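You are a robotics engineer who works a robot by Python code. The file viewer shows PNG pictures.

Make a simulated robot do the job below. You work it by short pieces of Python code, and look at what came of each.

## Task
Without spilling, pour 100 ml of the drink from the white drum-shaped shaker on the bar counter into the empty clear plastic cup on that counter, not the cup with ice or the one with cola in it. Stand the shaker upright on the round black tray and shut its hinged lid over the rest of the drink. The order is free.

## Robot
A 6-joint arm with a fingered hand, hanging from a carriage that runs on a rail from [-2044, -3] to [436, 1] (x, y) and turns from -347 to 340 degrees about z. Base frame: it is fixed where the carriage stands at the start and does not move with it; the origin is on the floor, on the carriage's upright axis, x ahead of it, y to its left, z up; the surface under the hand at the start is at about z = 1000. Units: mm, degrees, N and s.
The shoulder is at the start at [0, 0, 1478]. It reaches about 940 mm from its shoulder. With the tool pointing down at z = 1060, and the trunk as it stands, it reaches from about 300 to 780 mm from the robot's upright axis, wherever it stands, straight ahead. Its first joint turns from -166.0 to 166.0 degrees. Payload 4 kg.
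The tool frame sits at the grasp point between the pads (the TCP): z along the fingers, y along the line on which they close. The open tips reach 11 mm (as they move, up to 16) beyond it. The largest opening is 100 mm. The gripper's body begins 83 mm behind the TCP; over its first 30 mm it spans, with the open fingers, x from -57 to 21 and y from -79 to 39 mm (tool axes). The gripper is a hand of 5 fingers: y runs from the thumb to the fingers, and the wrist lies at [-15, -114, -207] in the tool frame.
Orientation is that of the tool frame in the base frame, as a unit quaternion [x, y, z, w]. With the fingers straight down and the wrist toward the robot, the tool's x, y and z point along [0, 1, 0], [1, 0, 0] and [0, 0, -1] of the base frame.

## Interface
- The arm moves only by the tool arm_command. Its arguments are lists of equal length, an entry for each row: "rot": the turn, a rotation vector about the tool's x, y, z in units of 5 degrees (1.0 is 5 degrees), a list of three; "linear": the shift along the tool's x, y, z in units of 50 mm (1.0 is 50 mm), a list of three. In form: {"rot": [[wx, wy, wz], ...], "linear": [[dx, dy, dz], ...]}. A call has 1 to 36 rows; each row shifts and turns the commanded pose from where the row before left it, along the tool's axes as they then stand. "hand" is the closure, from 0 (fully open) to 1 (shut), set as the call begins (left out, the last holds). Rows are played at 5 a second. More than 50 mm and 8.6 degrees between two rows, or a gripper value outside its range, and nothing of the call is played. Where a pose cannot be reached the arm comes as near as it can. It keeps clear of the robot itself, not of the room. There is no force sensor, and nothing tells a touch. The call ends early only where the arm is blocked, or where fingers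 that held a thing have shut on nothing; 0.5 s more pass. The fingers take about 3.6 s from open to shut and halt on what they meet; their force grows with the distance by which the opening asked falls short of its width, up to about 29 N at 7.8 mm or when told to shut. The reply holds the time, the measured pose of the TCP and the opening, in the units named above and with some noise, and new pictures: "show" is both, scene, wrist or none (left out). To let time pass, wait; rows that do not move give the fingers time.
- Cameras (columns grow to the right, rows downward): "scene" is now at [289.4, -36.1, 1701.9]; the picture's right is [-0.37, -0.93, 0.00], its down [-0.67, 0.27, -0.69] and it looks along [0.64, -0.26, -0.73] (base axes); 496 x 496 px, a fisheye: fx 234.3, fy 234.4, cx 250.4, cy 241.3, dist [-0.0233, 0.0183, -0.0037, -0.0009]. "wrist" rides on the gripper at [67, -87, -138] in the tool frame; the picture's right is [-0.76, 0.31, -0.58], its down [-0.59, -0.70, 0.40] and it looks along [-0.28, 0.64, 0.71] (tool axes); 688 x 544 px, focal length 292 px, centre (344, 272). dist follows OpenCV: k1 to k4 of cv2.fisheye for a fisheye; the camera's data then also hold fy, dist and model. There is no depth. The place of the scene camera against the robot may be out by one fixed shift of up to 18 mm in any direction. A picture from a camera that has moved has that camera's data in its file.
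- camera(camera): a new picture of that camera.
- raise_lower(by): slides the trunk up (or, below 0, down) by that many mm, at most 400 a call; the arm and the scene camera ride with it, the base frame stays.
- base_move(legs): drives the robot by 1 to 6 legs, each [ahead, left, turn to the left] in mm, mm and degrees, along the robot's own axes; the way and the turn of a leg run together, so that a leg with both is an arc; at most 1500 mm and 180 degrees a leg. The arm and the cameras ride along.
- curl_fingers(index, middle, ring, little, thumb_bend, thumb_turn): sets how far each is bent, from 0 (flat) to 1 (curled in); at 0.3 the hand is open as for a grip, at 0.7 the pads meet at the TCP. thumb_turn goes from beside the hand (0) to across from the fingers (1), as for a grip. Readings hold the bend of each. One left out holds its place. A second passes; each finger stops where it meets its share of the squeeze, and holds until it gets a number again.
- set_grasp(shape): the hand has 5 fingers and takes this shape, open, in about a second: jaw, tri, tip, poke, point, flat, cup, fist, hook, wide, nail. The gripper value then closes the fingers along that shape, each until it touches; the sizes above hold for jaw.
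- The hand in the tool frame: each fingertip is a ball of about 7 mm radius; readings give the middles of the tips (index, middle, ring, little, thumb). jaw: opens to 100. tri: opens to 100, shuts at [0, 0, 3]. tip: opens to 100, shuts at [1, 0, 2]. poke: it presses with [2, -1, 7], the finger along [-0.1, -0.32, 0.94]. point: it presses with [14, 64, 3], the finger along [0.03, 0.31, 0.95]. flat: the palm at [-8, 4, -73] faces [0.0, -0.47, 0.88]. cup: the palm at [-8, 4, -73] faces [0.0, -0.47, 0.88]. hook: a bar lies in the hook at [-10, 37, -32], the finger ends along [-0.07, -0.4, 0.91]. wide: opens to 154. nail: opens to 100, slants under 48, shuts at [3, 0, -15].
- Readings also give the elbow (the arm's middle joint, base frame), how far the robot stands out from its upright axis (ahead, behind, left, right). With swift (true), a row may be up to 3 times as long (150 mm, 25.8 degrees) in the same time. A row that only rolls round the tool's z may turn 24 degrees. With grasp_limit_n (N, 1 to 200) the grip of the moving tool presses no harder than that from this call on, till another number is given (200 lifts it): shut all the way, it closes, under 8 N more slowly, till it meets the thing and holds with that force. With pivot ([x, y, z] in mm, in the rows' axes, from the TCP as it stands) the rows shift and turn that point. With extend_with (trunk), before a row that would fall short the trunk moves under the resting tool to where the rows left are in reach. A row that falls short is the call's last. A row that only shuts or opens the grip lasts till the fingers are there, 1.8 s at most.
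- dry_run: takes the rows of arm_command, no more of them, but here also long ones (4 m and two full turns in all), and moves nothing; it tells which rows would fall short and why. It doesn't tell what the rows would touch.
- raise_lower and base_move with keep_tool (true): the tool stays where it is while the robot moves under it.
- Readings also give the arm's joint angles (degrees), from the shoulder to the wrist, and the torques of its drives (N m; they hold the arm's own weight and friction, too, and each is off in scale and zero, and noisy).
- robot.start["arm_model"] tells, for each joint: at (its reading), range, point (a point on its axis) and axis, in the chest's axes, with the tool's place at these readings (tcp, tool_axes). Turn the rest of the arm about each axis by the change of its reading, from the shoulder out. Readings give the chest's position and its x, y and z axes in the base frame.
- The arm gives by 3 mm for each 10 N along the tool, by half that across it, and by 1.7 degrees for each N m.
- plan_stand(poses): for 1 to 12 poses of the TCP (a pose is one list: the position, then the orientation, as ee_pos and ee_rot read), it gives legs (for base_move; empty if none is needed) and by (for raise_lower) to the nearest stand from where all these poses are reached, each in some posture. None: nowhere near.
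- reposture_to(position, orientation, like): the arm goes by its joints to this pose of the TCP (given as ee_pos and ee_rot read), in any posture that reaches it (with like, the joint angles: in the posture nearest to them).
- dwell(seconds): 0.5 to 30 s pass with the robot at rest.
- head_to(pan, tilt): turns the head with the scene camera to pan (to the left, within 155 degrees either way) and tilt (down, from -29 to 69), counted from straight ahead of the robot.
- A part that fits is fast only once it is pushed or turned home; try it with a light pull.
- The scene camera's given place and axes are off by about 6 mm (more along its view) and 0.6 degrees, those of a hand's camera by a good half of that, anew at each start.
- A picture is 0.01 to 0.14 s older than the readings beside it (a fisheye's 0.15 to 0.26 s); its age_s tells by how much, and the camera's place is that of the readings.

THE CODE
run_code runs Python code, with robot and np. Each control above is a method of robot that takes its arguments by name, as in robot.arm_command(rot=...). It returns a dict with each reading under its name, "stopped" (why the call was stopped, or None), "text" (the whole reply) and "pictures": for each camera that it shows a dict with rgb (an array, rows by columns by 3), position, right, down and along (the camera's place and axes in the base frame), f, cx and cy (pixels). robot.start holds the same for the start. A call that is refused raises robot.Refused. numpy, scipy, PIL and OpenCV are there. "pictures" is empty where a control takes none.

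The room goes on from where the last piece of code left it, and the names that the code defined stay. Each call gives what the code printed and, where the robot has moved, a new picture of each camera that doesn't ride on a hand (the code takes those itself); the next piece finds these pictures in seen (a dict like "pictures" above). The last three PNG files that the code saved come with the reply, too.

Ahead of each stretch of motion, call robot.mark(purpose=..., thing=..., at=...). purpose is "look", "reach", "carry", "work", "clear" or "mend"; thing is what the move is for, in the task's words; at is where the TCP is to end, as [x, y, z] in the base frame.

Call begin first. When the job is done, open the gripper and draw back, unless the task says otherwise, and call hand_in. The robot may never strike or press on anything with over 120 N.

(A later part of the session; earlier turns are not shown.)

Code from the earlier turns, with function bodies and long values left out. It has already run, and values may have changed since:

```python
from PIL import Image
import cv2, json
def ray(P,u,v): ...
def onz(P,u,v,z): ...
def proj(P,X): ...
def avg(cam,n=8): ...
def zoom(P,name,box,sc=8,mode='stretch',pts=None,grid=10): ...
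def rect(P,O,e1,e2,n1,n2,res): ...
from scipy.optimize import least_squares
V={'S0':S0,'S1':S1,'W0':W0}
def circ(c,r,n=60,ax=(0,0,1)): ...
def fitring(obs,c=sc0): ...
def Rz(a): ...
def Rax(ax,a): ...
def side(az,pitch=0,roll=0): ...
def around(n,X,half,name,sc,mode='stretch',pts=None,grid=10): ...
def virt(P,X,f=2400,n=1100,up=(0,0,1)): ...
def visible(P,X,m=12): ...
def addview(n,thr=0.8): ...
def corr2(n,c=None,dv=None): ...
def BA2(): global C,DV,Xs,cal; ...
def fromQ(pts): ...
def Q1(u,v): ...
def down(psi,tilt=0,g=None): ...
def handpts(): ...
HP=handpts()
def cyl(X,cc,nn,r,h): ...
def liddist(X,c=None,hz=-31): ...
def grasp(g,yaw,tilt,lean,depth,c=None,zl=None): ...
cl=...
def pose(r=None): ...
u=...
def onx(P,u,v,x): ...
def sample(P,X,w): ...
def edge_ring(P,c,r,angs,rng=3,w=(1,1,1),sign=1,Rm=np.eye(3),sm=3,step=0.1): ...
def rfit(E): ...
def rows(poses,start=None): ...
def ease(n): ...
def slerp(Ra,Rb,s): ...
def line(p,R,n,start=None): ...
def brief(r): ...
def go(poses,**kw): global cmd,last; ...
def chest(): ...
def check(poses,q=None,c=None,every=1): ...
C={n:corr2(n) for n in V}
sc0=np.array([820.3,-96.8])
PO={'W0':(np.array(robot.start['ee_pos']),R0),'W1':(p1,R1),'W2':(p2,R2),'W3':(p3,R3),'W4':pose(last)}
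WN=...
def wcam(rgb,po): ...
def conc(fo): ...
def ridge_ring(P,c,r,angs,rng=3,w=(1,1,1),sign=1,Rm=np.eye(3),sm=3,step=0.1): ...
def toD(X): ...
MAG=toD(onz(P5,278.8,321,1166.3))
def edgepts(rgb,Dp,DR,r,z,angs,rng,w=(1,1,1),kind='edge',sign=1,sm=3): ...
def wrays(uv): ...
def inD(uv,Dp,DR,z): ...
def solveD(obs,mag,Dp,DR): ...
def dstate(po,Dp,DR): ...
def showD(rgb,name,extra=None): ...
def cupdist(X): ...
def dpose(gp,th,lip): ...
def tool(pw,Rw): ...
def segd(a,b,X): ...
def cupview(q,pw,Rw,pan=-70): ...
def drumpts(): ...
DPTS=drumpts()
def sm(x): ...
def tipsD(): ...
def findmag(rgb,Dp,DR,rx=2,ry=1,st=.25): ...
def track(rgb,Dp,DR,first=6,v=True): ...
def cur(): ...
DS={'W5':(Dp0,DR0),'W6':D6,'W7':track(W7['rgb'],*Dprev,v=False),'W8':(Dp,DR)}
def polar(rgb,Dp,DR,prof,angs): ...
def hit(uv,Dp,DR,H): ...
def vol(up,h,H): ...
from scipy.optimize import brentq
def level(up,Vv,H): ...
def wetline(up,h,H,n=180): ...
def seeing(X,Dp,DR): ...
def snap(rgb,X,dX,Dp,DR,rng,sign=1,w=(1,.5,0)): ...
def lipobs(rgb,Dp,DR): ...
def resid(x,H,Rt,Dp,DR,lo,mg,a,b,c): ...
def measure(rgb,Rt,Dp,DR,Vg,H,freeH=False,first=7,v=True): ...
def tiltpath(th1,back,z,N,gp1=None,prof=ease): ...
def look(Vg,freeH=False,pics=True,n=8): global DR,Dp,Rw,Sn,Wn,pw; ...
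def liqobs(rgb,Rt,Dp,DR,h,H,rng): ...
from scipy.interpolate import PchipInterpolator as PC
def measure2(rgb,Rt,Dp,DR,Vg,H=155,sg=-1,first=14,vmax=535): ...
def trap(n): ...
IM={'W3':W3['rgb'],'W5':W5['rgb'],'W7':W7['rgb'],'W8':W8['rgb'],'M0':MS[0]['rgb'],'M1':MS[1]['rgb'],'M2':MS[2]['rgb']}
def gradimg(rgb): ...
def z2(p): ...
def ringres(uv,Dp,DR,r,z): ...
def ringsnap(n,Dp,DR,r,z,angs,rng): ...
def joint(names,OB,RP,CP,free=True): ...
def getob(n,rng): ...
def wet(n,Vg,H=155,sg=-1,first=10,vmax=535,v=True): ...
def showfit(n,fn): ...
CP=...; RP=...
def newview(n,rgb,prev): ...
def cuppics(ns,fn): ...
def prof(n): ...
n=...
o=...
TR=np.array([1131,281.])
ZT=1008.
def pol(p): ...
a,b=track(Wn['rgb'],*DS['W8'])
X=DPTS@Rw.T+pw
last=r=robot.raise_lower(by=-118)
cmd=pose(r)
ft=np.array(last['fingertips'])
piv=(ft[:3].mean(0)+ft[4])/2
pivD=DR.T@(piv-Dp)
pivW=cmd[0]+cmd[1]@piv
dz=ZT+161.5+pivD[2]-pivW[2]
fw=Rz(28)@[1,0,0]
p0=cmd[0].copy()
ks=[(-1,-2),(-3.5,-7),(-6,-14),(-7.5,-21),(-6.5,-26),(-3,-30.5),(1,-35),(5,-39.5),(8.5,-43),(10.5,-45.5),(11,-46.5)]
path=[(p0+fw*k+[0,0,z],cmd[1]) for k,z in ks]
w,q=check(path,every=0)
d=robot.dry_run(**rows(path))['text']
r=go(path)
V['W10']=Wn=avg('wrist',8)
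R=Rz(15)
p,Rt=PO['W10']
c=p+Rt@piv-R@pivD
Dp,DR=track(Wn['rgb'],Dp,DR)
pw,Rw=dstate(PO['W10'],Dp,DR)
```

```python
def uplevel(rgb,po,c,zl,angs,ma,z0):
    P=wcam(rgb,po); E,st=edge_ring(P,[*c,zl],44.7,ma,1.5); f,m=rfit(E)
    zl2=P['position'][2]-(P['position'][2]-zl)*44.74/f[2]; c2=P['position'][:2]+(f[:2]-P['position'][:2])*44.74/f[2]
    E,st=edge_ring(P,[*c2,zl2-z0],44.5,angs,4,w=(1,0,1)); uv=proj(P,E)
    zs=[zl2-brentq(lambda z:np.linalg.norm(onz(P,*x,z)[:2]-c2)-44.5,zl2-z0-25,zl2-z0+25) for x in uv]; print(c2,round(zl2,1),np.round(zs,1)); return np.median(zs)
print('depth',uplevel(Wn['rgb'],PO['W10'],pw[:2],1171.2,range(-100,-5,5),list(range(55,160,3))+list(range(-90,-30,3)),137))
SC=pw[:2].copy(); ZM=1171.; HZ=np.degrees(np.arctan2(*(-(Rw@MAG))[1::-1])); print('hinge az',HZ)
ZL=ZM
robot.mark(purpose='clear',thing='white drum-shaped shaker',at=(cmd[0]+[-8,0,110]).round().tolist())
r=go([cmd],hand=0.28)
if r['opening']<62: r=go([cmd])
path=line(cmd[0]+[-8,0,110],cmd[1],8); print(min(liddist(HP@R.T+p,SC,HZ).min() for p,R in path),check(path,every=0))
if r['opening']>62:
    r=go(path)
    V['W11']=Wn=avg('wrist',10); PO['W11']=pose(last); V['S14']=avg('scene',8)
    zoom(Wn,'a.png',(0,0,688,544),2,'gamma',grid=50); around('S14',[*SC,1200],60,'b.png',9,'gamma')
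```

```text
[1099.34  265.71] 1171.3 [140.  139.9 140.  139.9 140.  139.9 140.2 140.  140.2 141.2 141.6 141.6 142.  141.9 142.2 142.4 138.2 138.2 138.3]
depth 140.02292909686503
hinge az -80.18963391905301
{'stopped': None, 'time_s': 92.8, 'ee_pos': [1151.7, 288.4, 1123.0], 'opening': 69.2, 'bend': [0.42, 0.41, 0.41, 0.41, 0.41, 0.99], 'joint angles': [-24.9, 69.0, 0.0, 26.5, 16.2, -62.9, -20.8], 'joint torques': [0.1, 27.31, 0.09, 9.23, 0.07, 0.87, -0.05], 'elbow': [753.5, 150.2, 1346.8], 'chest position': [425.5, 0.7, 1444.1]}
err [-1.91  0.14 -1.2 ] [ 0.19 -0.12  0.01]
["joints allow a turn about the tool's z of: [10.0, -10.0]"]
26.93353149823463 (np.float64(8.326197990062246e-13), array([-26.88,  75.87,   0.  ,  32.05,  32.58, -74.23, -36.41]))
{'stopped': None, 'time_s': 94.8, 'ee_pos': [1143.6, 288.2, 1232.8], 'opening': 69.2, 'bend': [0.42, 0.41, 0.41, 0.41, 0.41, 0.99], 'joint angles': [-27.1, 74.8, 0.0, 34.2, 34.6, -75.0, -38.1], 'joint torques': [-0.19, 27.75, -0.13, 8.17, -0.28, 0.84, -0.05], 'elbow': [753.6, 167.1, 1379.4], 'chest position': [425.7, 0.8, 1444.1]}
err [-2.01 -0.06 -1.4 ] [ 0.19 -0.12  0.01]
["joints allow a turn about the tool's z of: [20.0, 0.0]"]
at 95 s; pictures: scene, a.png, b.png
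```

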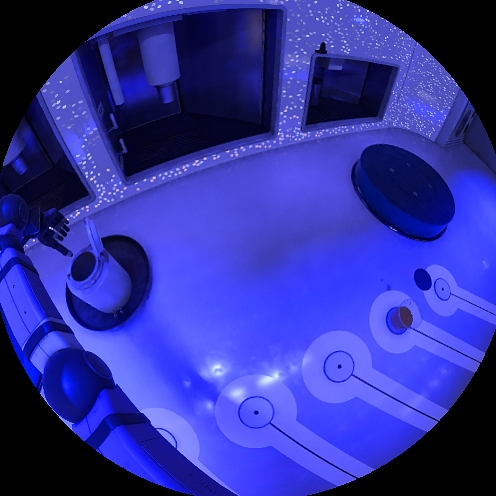

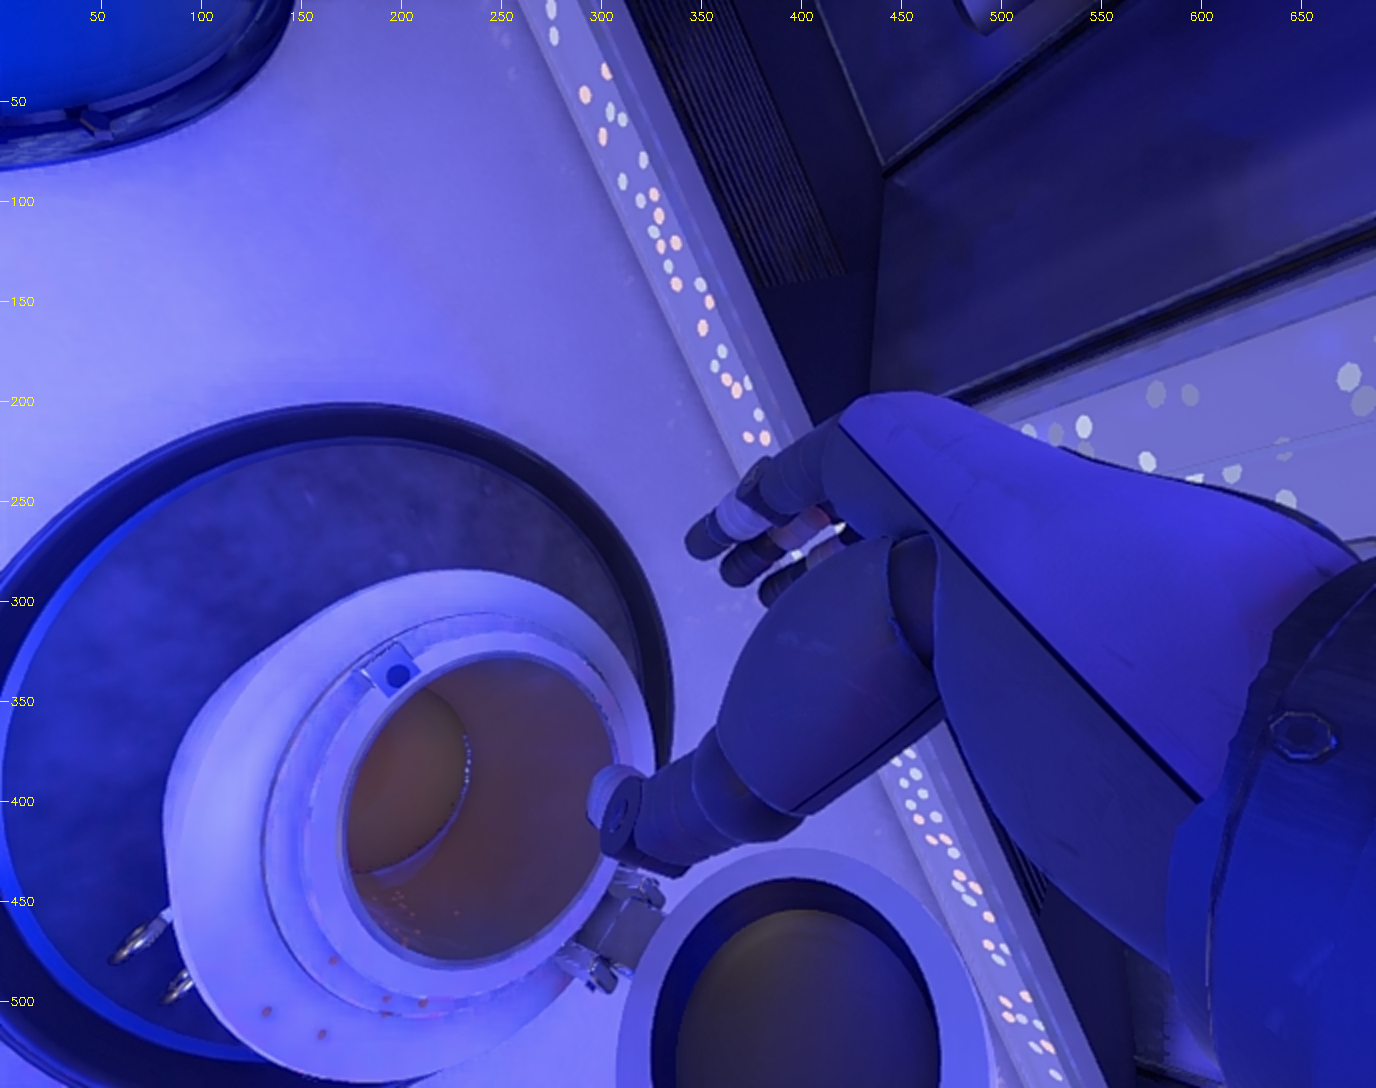

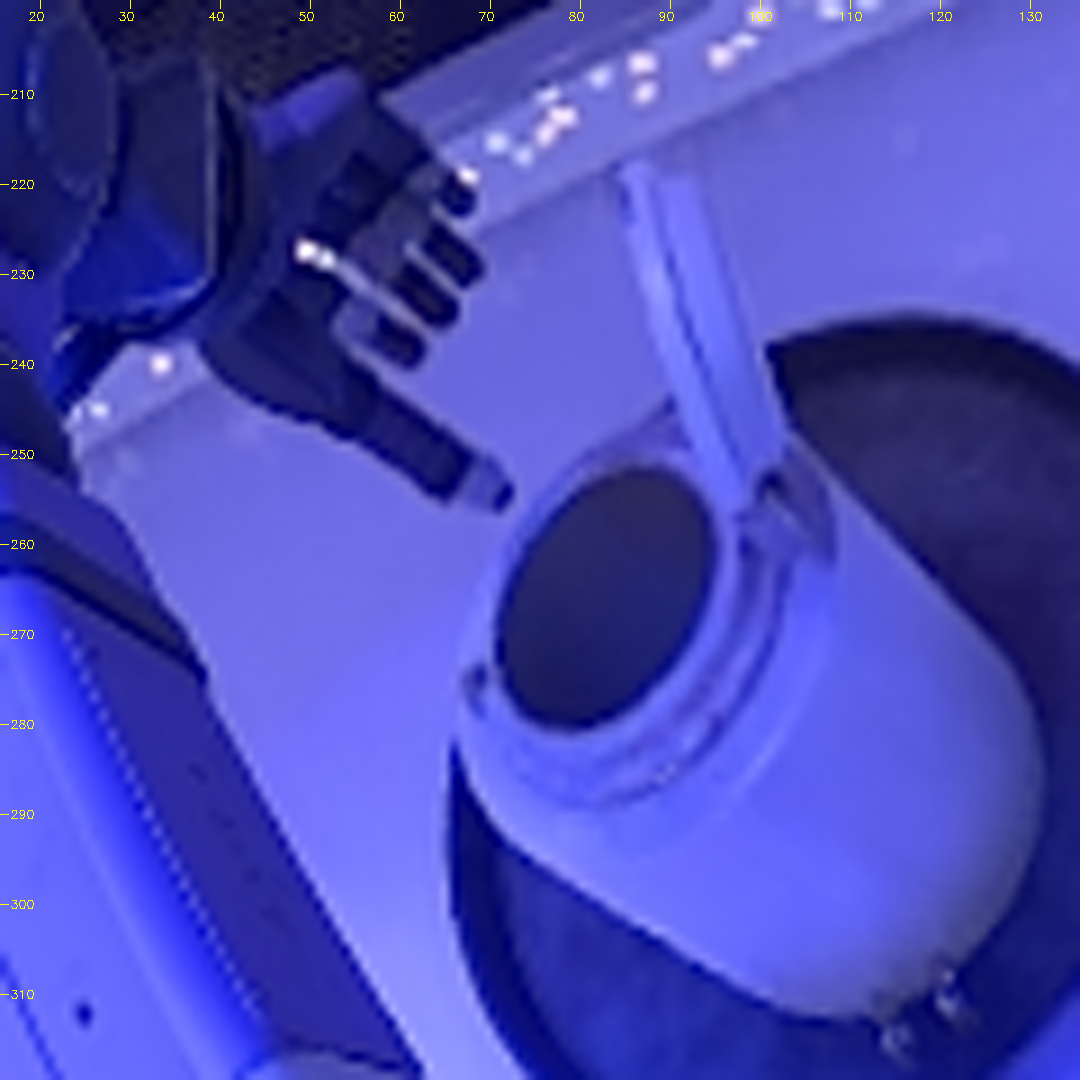

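```python
def unroll(n,c,zl,ma,a0):
    P=wcam(V[n]['rgb'],PO[n])
    for rng in(2.5,1): E,st=edge_ring(P,[*c,zl],44.7,ma,rng); f,m=rfit(E); c=f[:2]
    if n not in('W2','W11'):
        zl=P['position'][2]-(P['position'][2]-zl)*44.74/f[2]; c=P['position'][:2]+(f[:2]-P['position'][:2])*44.74/f[2]
    a0=np.degrees(np.arctan2(*(c-P['position'][:2])[::-1])); print(n,f,zl,a0)
    A=np.radians(np.arange(a0-80,a0+80,.125)); d=np.arange(112,150,.2)
    X=np.stack([c[0]+44.5*np.cos(A)[None]+0*d[:,None],c[1]+44.5*np.sin(A)[None]+0*d[:,None],zl-d[:,None]+0*A[None]],-1); uv=proj(P,X.reshape(-1,3)).astype(np.float32)
    im=cv2.remap(np.float32(P['rgb']),uv[:,0].reshape(len(d),-1),uv[:,1].reshape(len(d),-1),cv2.INTER_CUBIC); im=np.ascontiguousarray(np.clip(im/np.median(im,(0,1))*100,0,255).astype(np.uint8))
    for dd in range(115,150,5):
        cv2.putText(im,str(dd),(2,(dd-112)*5+4),0,.35,(255,255,0))
        for x in range(80,1280,80): cv2.circle(im,(x,(dd-112)*5),1,(255,255,0),-1)
    return im
ims=[unroll('W2',[821.4,-96.4],1166,range(0,360,5),0),unroll('W3',sc0,1166,list(range(70,200,3))+list(range(-50,-10,3)),0),unroll('W5',sc0,1166,list(range(105,205,3))+list(range(-35,5,3)),0),
unroll('W10',SC,1171,list(range(55,160,3))+list(range(-90,-30,3)),0),unroll('W11',SC,1171,range(0,300,4),0)]
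Image.fromarray(np.vstack(ims)).save('a.png')
P=wcam(V['W11']['rgb'],PO['W11']); im=rect(P,[SC[0]+130,SC[1]+110,1171],[0,-1,0],[-1,0,0],1200,1100,.25); zoom(dict(rgb=np.clip(im,0,255)),'b.png',(0,0,1200,1100),1,'gamma',grid=50)
```

```text
W2 [821.47 -96.41  44.73   0.05] 1166 -28.61363226002067
W3 [821.13 -96.87  44.9    0.05] 1166.3561956005333 -1.3730936294921396
W5 [820.22 -96.74  44.73   0.05] 1165.9906785217684 -2.417847450283789
W10 [1099.48  265.49   44.89    0.04] 1171.3004896951952 -54.798672945431704
W11 [1099.13  266.65   45.17    0.07] 1171 -49.098551114608554
at 95 s; pictures: a.png, b.png
```

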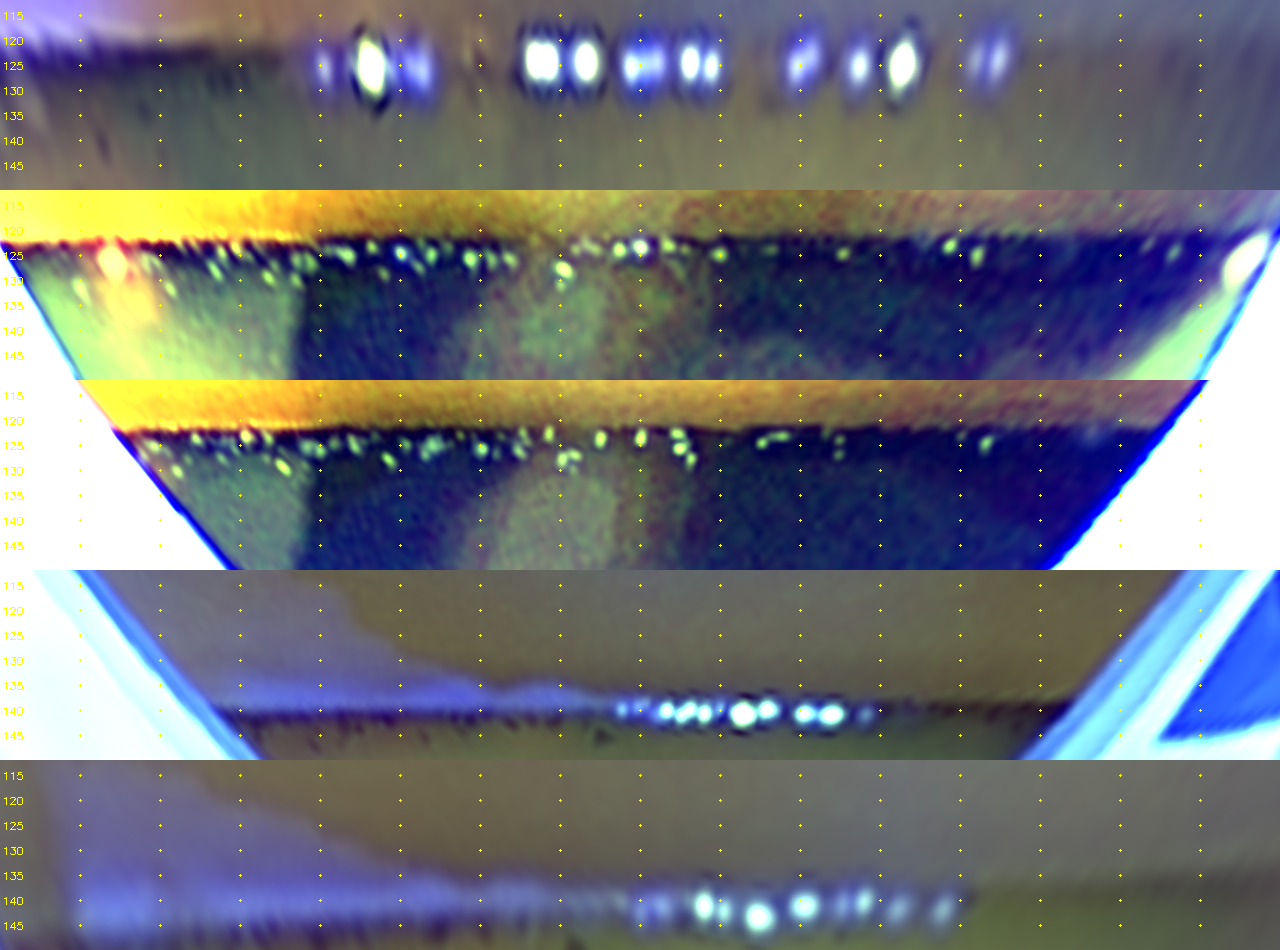

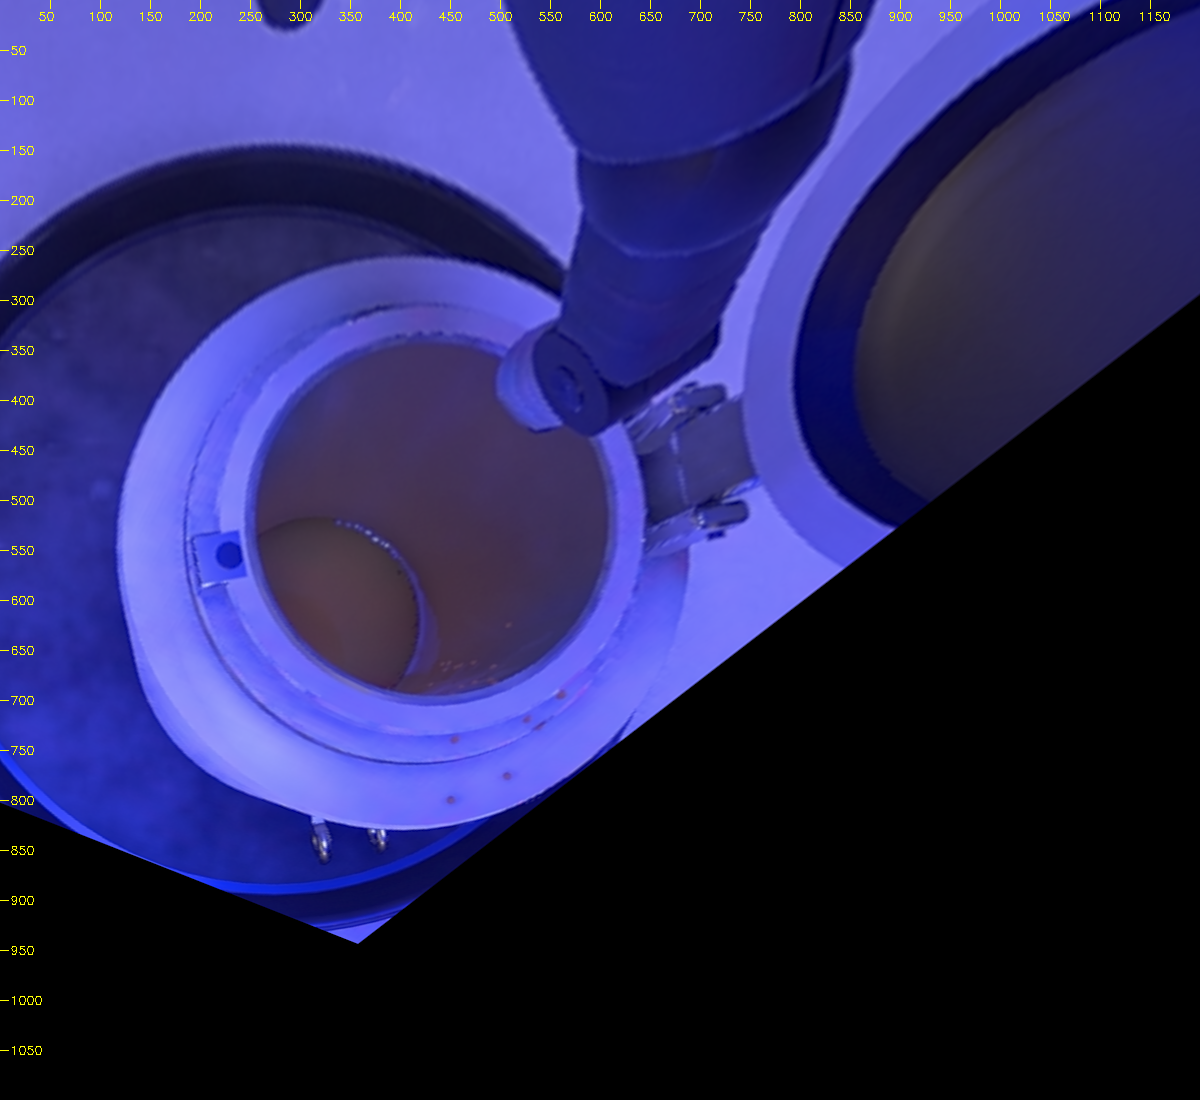

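```python
SC=np.array([1099.2,266.2]); ZM=1171.5; ZL=ZM; HZ=-80.
hv=Rz(HZ)@[1,0,0]; tv=Rz(HZ+90)@[1,0,0]
addview('S14');BA2()
P=C['S14']; im=np.clip(rect(P,np.r_[SC,ZM]-hv*100+[0,0,160],hv,[0,0,-1],1000,840,.25),0,255); im=np.ascontiguousarray(np.clip((im-im.mean((0,1)))*2.2+140,0,255).astype(np.uint8))
for a in range(-100,150,10):
    if a%20==0: cv2.putText(im,str(a),((a+100)*4-10,12),0,.4,(255,0,0))
    for z in range(-40,160,10): cv2.circle(im,((a+100)*4,(160-z)*4),1,(255,0,0),-1)
for z in range(-40,160,20): cv2.putText(im,str(z),(2,(160-z)*4+4),0,.4,(255,0,0))
Image.fromarray(im).save('a.png'); d=P['position']-np.r_[SC,ZM]; print('cam h,t,z',d@hv,d@tv,d[2])
# lid underside from the wrist view
P=wcam(V['W11']['rgb'],PO['W11'])
outer=np.array([(617,1040),(640,960),(700,885),(800,849),(900,880),(965,960),(995,1050)])/2-.25
plug=np.array([(650,1050),(668,970),(720,905),(795,878),(870,905),(920,970),(940,1050)])/2-.25
def lidpose(ang,hp=68,zp=5):
    a=np.radians(ang); u=-hv*np.cos(a)+np.array([0,0,1])*np.sin(a); n=hv*np.sin(a)+np.array([0,0,1])*np.cos(a); return np.r_[SC,ZM+zp]+hv*hp,u,n
def f(x):
    o,u,n=lidpose(x[0],x[1],x[2]); c=o+u*x[1]-n*x[2]; r=[]
    for pts,rad in((outer,x[3]),(plug[:5],x[4])):
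        for p in pts:
            d=ray(P,*p); X=P['position']+d*((c-P['position'])@n)/(d@n); r.append(np.linalg.norm(X-c)-rad)
    return r+[(x[1]-68)/3,(x[2]-5)/3,(x[3]-54)/2]
s=least_squares(f,[100,68,5,54,43]); print(s.x,s.fun)
```

```text
S14 tracks 18
cal [ 2.2   0.84  7.65  0.65  0.32  0.19  4.43 -6.34 -6.61 -0.23  0.77  0.64  0.01 -0.12  0.21  4.39] 
sd [1.13 2.47 3.15 0.06 0.08 0.11 2.4  2.11 4.15 1.33 1.48 2.5  0.11 0.09 0.11 2.55] rms 0.29230077811632504 1.6207364873066847
[[ 604.7   -13.03 1004.3 ]
 [ 605.89 -264.28 1004.54]
 [ 609.73 -509.73 1004.39]
 [ 635.86  541.89 1004.41]]
cam h,t,z 237.96968184871852 -441.17221925799197 465.6558847734984
[102.4   65.16   5.25  50.92  39.91] [-0.93  0.31  0.34 -0.31  0.18 -0.33 -0.03 -0.84  0.26  0.44  0.54 -0.4  -0.95  0.08 -1.54]
at 95 s; pictures: a.png
```

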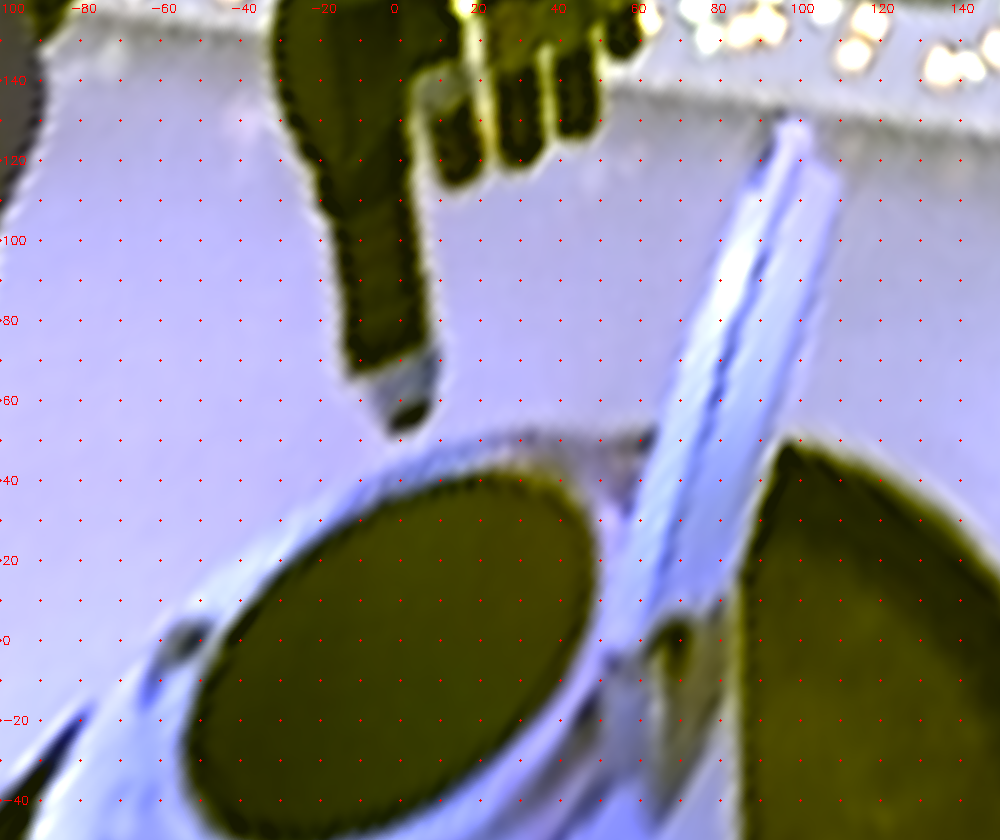

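```python
RL=down(12,-10); tipT=np.array([4,0,3.])
def push(ang,gap=0,s=90):
    o,u,n=lidpose(ang,68,8); return o+u*s+n*(11+8+gap)-RL@tipT
robot.mark(purpose='reach',thing="the shaker's hinged lid",at=push(104,16).round().tolist())
c2=([425.7,.8,1544],0.1); pS=cmd[0]+[0,0,100]
pB=push(104,18); pUp=np.r_[pB[:2],pS[2]]
def approach(pS,RS):
    out=[];N=16
    for i in range(1,N+1):
        t=i/N; s=sm(t/.72); p=pS+(pB-pS)*[s,s,sm((t-.58)/.42)]; out.append((p,slerp(RS,RL,sm(t/.8))))
    return out
arc=[(push(104*(1-sm((t-.08)/.92)),18*(1-sm(t/.2))+4*sm((t-.7)/.3),90-8*sm(t)),RL) for t in np.arange(1,21)/20]
w,_=check(approach(pS,cmd[1])+arc,c=c2,every=4); print(w)
assert w<.5
last=r=robot.raise_lower(by=100); brief(r); cmd=pose(r)
path=approach(*cmd)
o,u,n=lidpose(104,68,8); TP=np.vstack([np.array(r['fingertips']),[[6,12,2],[-11,12,4],[-27,13,0],[-43,14,-12],[0,-13,3]]])
cl=[round(min(cyl(TP@R.T+p,o+u*68+n*2,n,56,10).min()-8,cyl(HP@R.T+p,o+u*68+n*2,n,56,10).min())) for p,R in path]; print(cl)
d=robot.dry_run(**rows(path+arc))['text']; print(d)
assert min(cl)>6 and d.startswith('every')
r=go(path,hand=0.9); print(r['fingertips'])
V['W12']=Wn=avg('wrist',4); PO['W12']=pose(last); V['S15']=avg('scene',6)
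zoom(Wn,'a.png',(0,0,688,544),2,'gamma',grid=50,pts=proj(wcam(None,PO['W12']),np.vstack([circ(o+u*68+n*11,46,60,n),circ([*SC,ZM],44.7,60)]))); around('S15',[*SC,1230],65,'b.png',8,'gamma')
```

```text
0 [1145.  285. 1334.] [-26.  75.   0.  34.  34. -75. -38.] 0.0 elbow [ 755.  165. 1484.]
4 [1136.  228. 1334.] [-23.  65.   0.  56.  50. -81. -51.] 0.0 elbow [ 749.  141. 1420.]
8 [1124.  157. 1334.] [-17.  54.   0.  76.  50. -85. -50.] 0.0 elbow [ 735.   97. 1359.]
12 [1121.  138. 1292.] [ -5.  45.   0.  84. -30. -80.  25.] 0.0 elbow [ 713.   28. 1307.]
16 [1121.  141. 1261.] [ -8.  41.   0.  84. -15. -78.  12.] 0.0 elbow [ 696.   37. 1290.]
20 [1116.  169. 1269.] [-13.  42.   0.  84.   5. -79.  -4.] 0.0 elbow [ 693.   64. 1291.]
24 [1109.  211. 1270.] [-21.  44.   0.  82.  30. -77. -23.] 0.0 elbow [ 690.  102. 1301.]
28 [1101.  254. 1245.] [-26.  43.   0.  78.  34. -72. -23.] 0.0 elbow [ 679.  122. 1299.]
32 [1098.  273. 1214.] [-27.  41.   0.  75.  30. -68. -18.] 0.0 elbow [ 670.  125. 1291.]
35 [1097.  276. 1205.] [-27.  41.   0.  74.  29. -66. -16.] 0.0 elbow [ 667.  125. 1288.]
4.7555417609917905
Traceback (most recent call last):
  File "code62", line 15, in <module>
    assert w<.5
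           ^^^^
AssertionError
at 95 s; pictures: none, as the robot has not moved
```

```python
RL=down(13,-16); tipT=np.array([4,-3,3.])
pB=push(104,18)
def approach(pS,RS):
    out=[];N=16
    for i in range(1,N+1):
        t=i/N; s=sm(t/.75); p=pS+(pB-pS)*[s,s,0]; p[2]=float(PC([-.1,0,.55,1,1.1],[pS[2],pS[2],1332,pB[2],pB[2]])(t)); out.append((p,slerp(RS,RL,sm(t/.65))))
    return out
arc=[(push(104*(1-sm((t-.08)/.92)),18*(1-sm(t/.2))+5*sm((t-.7)/.3),90-8*sm(t)),RL) for t in np.arange(1,21)/20]
w,_=check(approach(cmd[0]+[0,0,140],cmd[1])+arc,c=([425.7,.8,1584],0.1),every=3); print(w)
assert w<.5
last=r=robot.raise_lower(by=140); brief(r); cmd=pose(r)
path=approach(*cmd)
o,u,n=lidpose(104,68,8); TP=np.vstack([np.array(r['fingertips']),[[6,12,2],[-11,12,4],[-27,13,0],[-43,14,-12],[0,-13,3]]])
cl=[round(min(cyl(TP@R.T+p,o+u*68+n*2,n,56,10).min()-8,cyl(HP@R.T+p,o+u*68+n*2,n,56,10).min())) for p,R in path]; print(cl)
d=robot.dry_run(**rows(path+arc))['text']; print(d)
assert min(cl)>4 and d.startswith('every')
r=go(path,hand=0.95); print(r['fingertips'])
V['W12']=Wn=avg('wrist',4); PO['W12']=pose(last); V['S15']=avg('scene',6)
zoom(Wn,'a.png',(0,0,688,544),2,'gamma',grid=50,pts=proj(wcam(None,PO['W12']),np.vstack([circ(o+u*68+n*11,46,60,n),circ([*SC,ZM],44.7,60)]))); around('S15',[*SC,1230],65,'b.png',8,'gamma')
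```

```text
0 [1145.  285. 1373.] [-26.  75.   0.  35.  34. -75. -38.] 0.0 elbow [ 755.  165. 1521.]
3 [1140.  250. 1362.] [-24.  62.   0.  57.  39. -79. -41.] 0.0 elbow [ 742.  143. 1446.]
6 [1132.  195. 1344.] [-16.  47.   0.  80.  11. -79. -13.] 0.0 elbow [ 712.   84. 1360.]
9 [1126.  150. 1321.] [ -8.  40.   0.  87. -14. -74.  10.] 0.0 elbow [ 690.   39. 1323.]
12 [1124.  139. 1283.] [ -7.  36.   0.  86. -13. -69.   9.] 0.0 elbow [ 674.   32. 1308.]
15 [1124.  139. 1262.] [ -7.  35.   0.  85. -11. -66.   7.] 0.0 elbow [ 667.   33. 1301.]
18 [1121.  156. 1266.] [-10.  35.   0.  85.  -6. -67.   4.] 0.0 elbow [ 666.   43. 1302.]
21 [1117.  179. 1272.] [-13.  35.   0.  85.   1. -68.  -1.] 0.0 elbow [ 665.   58. 1303.]
24 [1111.  212. 1270.] [-18.  36.   0.  84.  11. -67.  -7.] 0.0 elbow [ 662.   79. 1306.]
27 [1105.  245. 1254.] [-23.  36.   0.  81.  18. -64. -10.] 0.0 elbow [ 655.   97. 1306.]
30 [1101.  267. 1228.] [-25.  36.   0.  78.  19. -59.  -9.] 0.0 elbow [ 649.  106. 1304.]
33 [1100.  275. 1211.] [-26.  35.   0.  75.  19. -56.  -8.] 0.0 elbow [ 645.  107. 1302.]
35 [1100.  277. 1207.] [-26.  35.   0.  75.  19. -56.  -8.] 0.0 elbow [ 644.  108. 1301.]
1.2568512289534722e-11
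{'stopped': None, 'time_s': 96.9, 'ee_pos': [1143.1, 287.3, 1372.4], 'opening': 69.2, 'bend': [0.42, 0.41, 0.41, 0.41, 0.41, 0.99], 'joint angles': [-27.0, 75.0, 0.0, 34.0, 34.6, -75.0, -38.1], 'joint torques': [-0.43, 26.79, 0.34, 8.43, -0.22, 0.7, -0.05], 'elbow': [756.3, 165.4, 1525.5], 'chest position': [425.0, 1.6, 1582.4]}
[105, 98, 86, 71, 56, 40, 27, 20, 18, 13, 11, 6, 8, 8, 9, 9]
every row is in reach
fingertips at the last pose, as now bent (base frame): [[1139.0, 291.0, 1217.0], [1143.0, 275.0, 1217.0], [1146.0, 259.0, 1219.0], [1146.0, 243.0, 1236.0], [1059.0, 266.0, 1193.0]]
{'stopped': None, 'time_s': 100.6, 'ee_pos': [1125.0, 139.1, 1263.1], 'opening': 4.7, 'bend': [0.68, 0.68, 0.68, 0.67, 0.68, 1.0], 'joint angles': [-8.1, 35.3, 0.0, 84.5, -10.4, -67.0, 6.1], 'joint torques': [-0.26, 20.8, 0.17, 9.04, 0.22, 1.19, -0.15], 'elbow': [669.0, 34.6, 1303.6], 'chest position': [424.9, 1.5, 1582.5]}
err [1.07 0.1  1.51] [-0.23  0.27  0.09]
["joints allow a turn about the tool's z of: [0.0, -60.0]"]
[[5.4, 9.8, 3.8], [-11.3, 8.7, 4.0], [-28.2, 9.7, 0.0], [-43.7, 11.2, -11.3], [-0.1, -10.8, 2.6]]
at 101 s; pictures: scene, a.png, b.png
```

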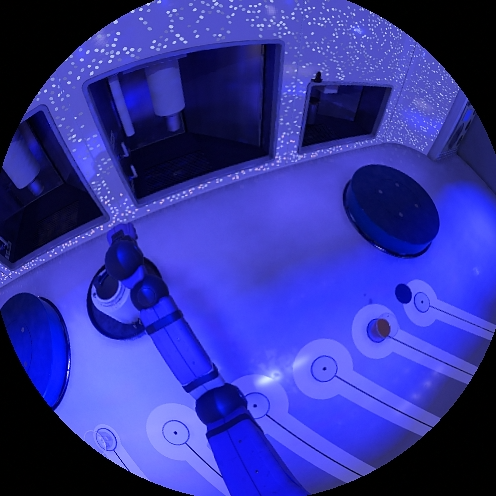

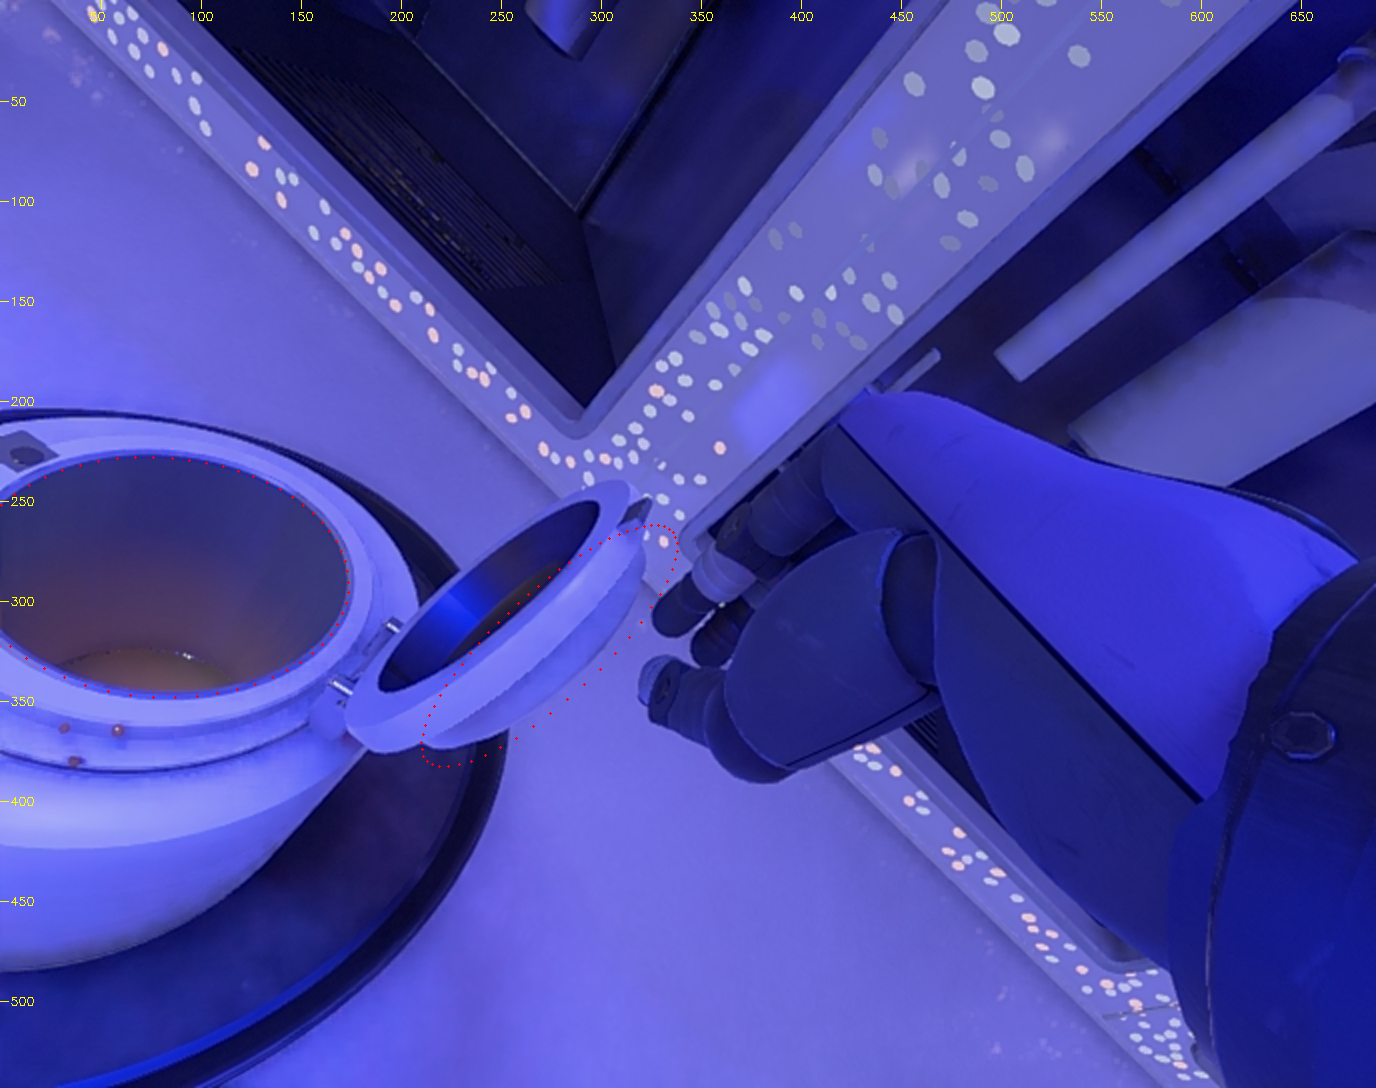

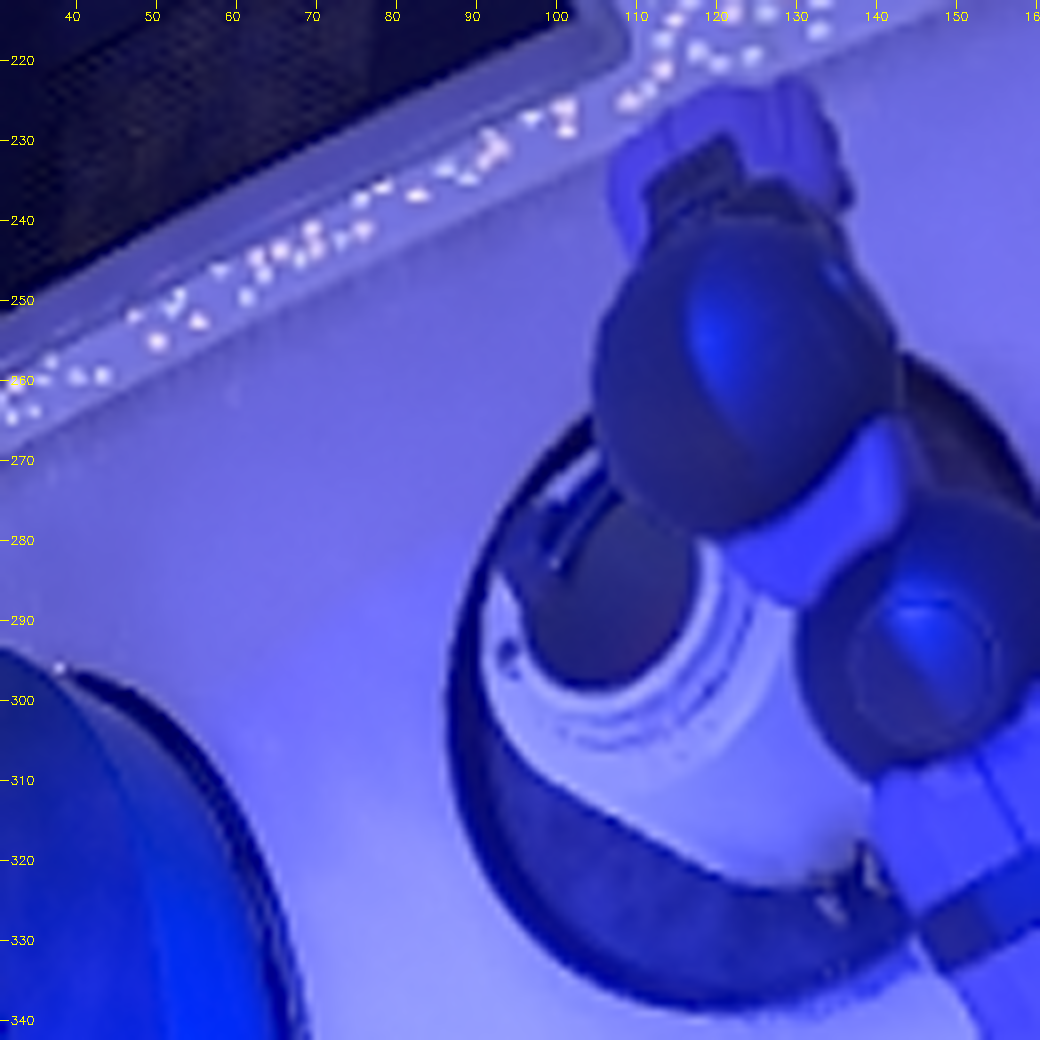

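```python
arc=[(push(104*(1-sm((t-.08)/.92)),18*(1-sm(t/.2))+9*sm((t-.6)/.4),90-8*sm(t)),RL) for t in np.arange(1,21)/20]
robot.mark(purpose='work',thing="shut the shaker's hinged lid",at=arc[-1][0].round().tolist())
r=go(arc); print(r['fingertips'])
V['W13']=Wn=avg('wrist',8); PO['W13']=pose(last); V['S16']=avg('scene',6)
P=wcam(Wn['rgb'],PO['W13'])
zoom(Wn,'a.png',(150,220,520,544),4,'gamma',grid=20,pts=proj(P,np.vstack([circ([*SC,ZM],53.5,60),circ([*SC,ZM-12.7],62,60)]))); around('S16',[*SC,1170],45,'b.png',11,'gamma')
print(np.array(r['fingertips'])@PO['W13'][1].T+PO['W13'][0])
```

```text
{'stopped': None, 'time_s': 104.8, 'ee_pos': [1100.9, 276.4, 1214.0], 'opening': 4.7, 'bend': [0.68, 0.68, 0.68, 0.67, 0.68, 1.0], 'joint angles': [-26.6, 35.4, 0.0, 75.3, 20.0, -57.2, -9.1], 'joint torques': [0.25, 21.69, -0.53, 8.85, -0.27, 1.24, -0.06], 'elbow': [645.6, 106.6, 1301.7], 'chest position': [425.0, 1.5, 1582.5]}
err [ 1.23 -0.15  2.79] [-0.23  0.27  0.09]
["joints allow a turn about the tool's z of: [60.0, -70.0]"]
[[5.4, 9.8, 3.8], [-11.3, 8.7, 4.0], [-28.2, 9.7, 0.0], [-43.7, 11.2, -11.3], [-0.1, -10.8, 2.6]]
[[1109.87  284.03 1212.98]
 [1112.67  267.53 1212.53]
 [1116.38  251.06 1216.7 ]
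 [1118.32  235.63 1228.03]
 [1091.48  274.09 1208.58]]
at 105 s; pictures: scene, a.png, b.png
```

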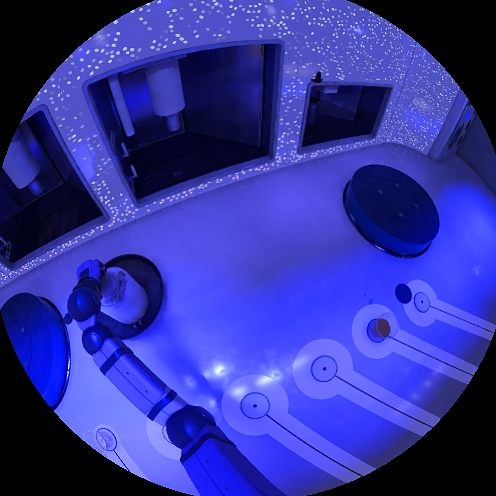

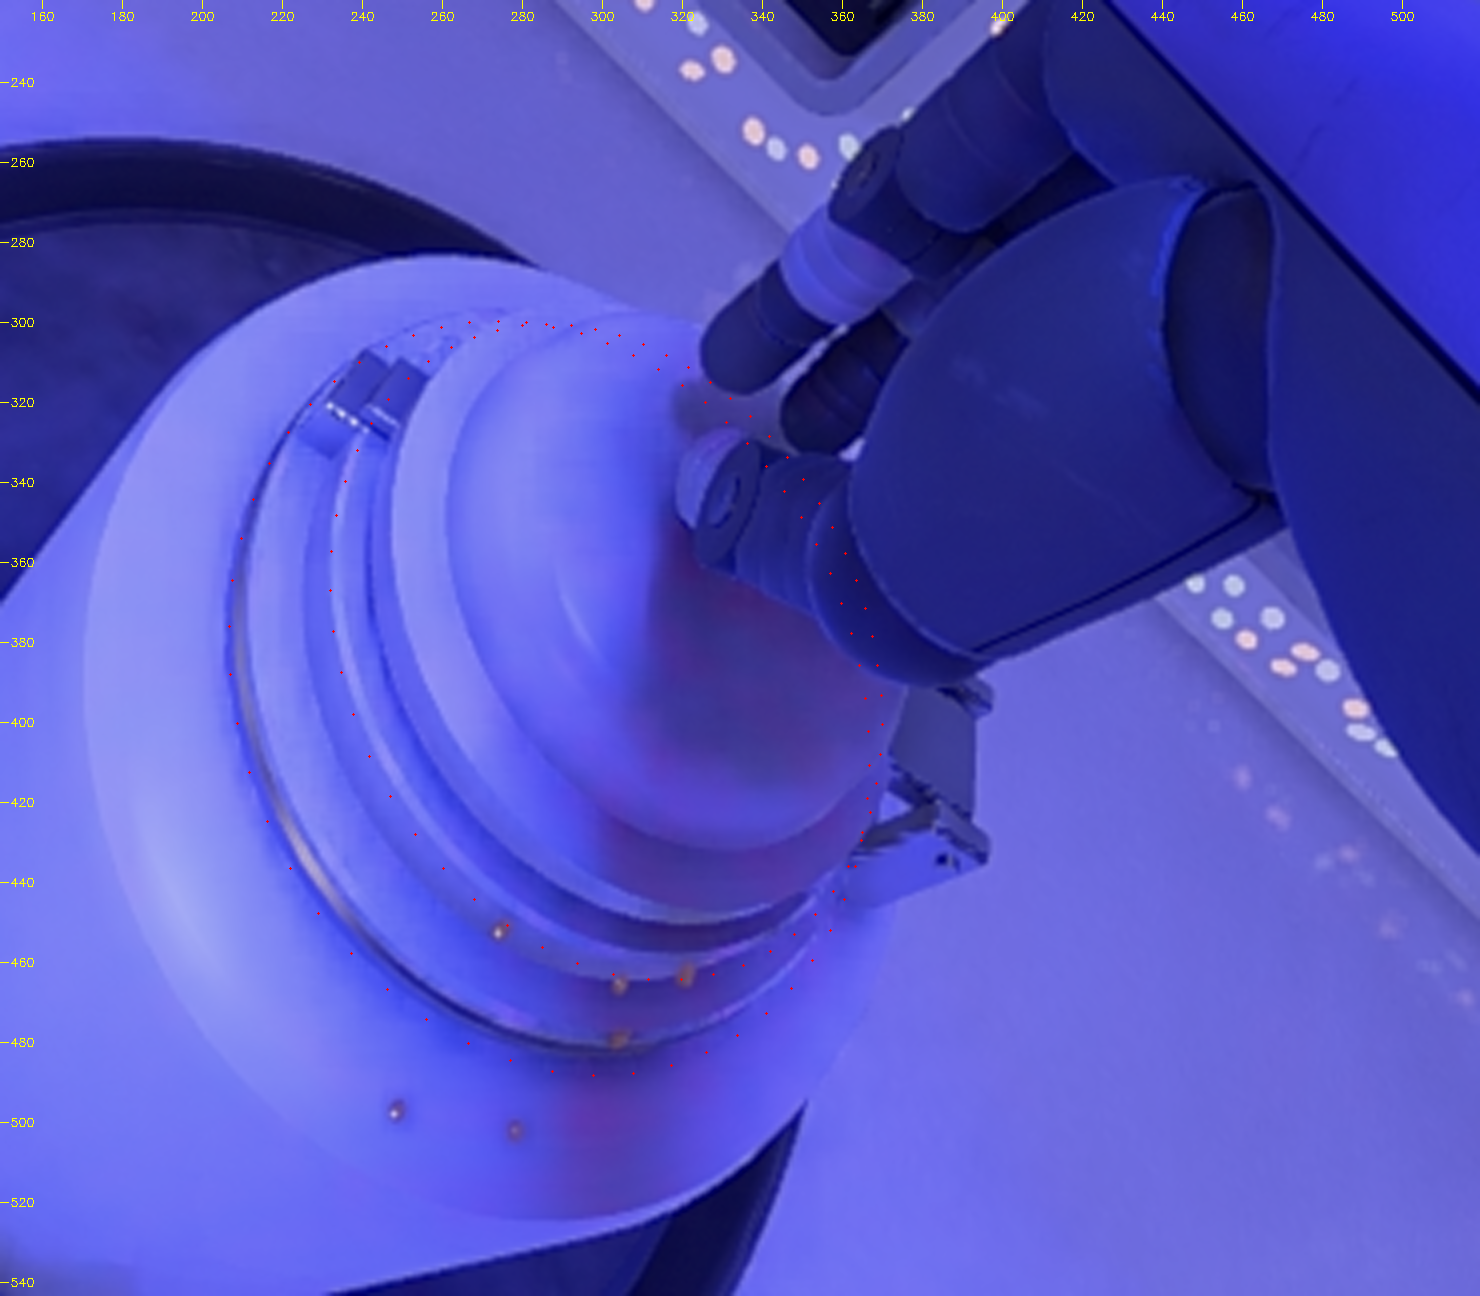

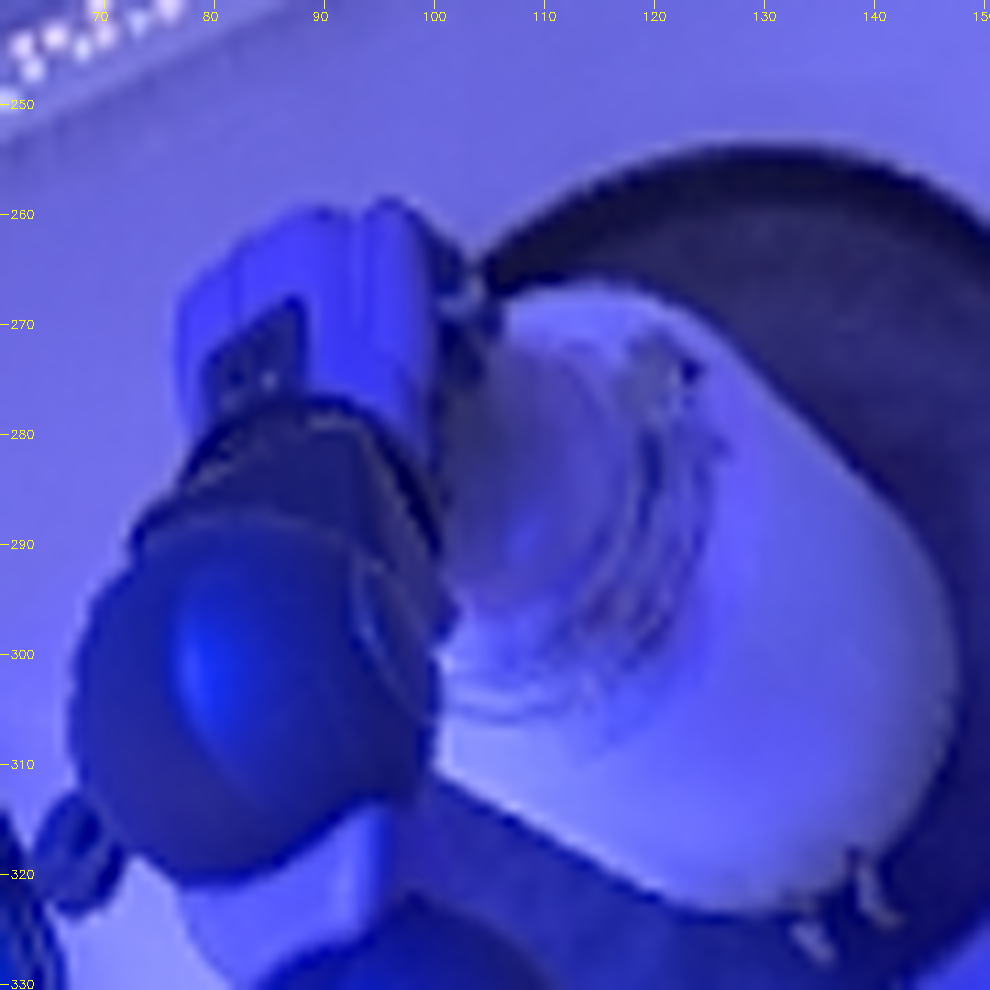

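```python
def z3(p): return np.array(p,float)/4+[149.5,219.5]
def lidangle(n,init=None):
    IM[n]=V[n]['rgb']; p,R=PO[n]; dp=R.T@(np.r_[SC,ZM]-p); dr=R.T@Rz(HZ)
    def lid(x): Ry=Rax([0,1,0],x[3]); pin=np.array([68,0,8.]); return dp+dr@(x[:3]+pin-Ry@pin),dr@Ry
    def f(x,ob): 
        return np.r_[ringres(ob[0],dp+dr@x[:3],dr,62.06,-12.7),ringres(ob[1],dp+dr@x[:3],dr,79.7,-22.5),ringres(ob[2],*lid(x),x[4],x[5]),(x[4]-52)/3]
    ob=[z3([(240,640),(262,770),(330,900),(430,1000),(600,1050),(270,470)]),z3([(85,700),(120,880),(240,1085),(420,1200),(130,450)]),z3([(391,520),(415,420),(410,650),(470,770),(570,870),(690,912),(790,895)])]
    s=least_squares(f,[0,0,0,0,52,8],args=(ob,),loss='soft_l1'); x=s.x; print(x,np.std(s.fun))
    ob[2]=ringsnap(n,*lid(x),x[4],x[5],range(150,345,3),1.8)
    s=least_squares(f,x,args=(ob,),loss='soft_l1',f_scale=.3); print(s.x,np.median(np.abs(s.fun)),len(ob[2])); return s.x,dp,dr
x,dp_,dr_=lidangle('W13')
o_=dr_.T@(WN['position']-dp_)-x[:3]
for nme,uv in(('tab top outer',(385,378)),('catch top outer',(348,378))):
    d=wrays(z3([uv]))[0]@dr_; print(nme,o_+d*(-o_[1]/d[1]))
zoom(Wn,'a.png',(215,290,285,360),16,'gamma',grid=10)
```

```text
[ 1.76  5.88 -8.19  0.48 51.   11.21] 1.153141136639615
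[ 1.19  5.76 -7.42  0.18 51.48 13.23] 0.1105721474829987 51
tab top outer [-57.07   0.     8.55]
catch top outer [-61.37   0.     3.53]
at 105 s; pictures: a.png
```

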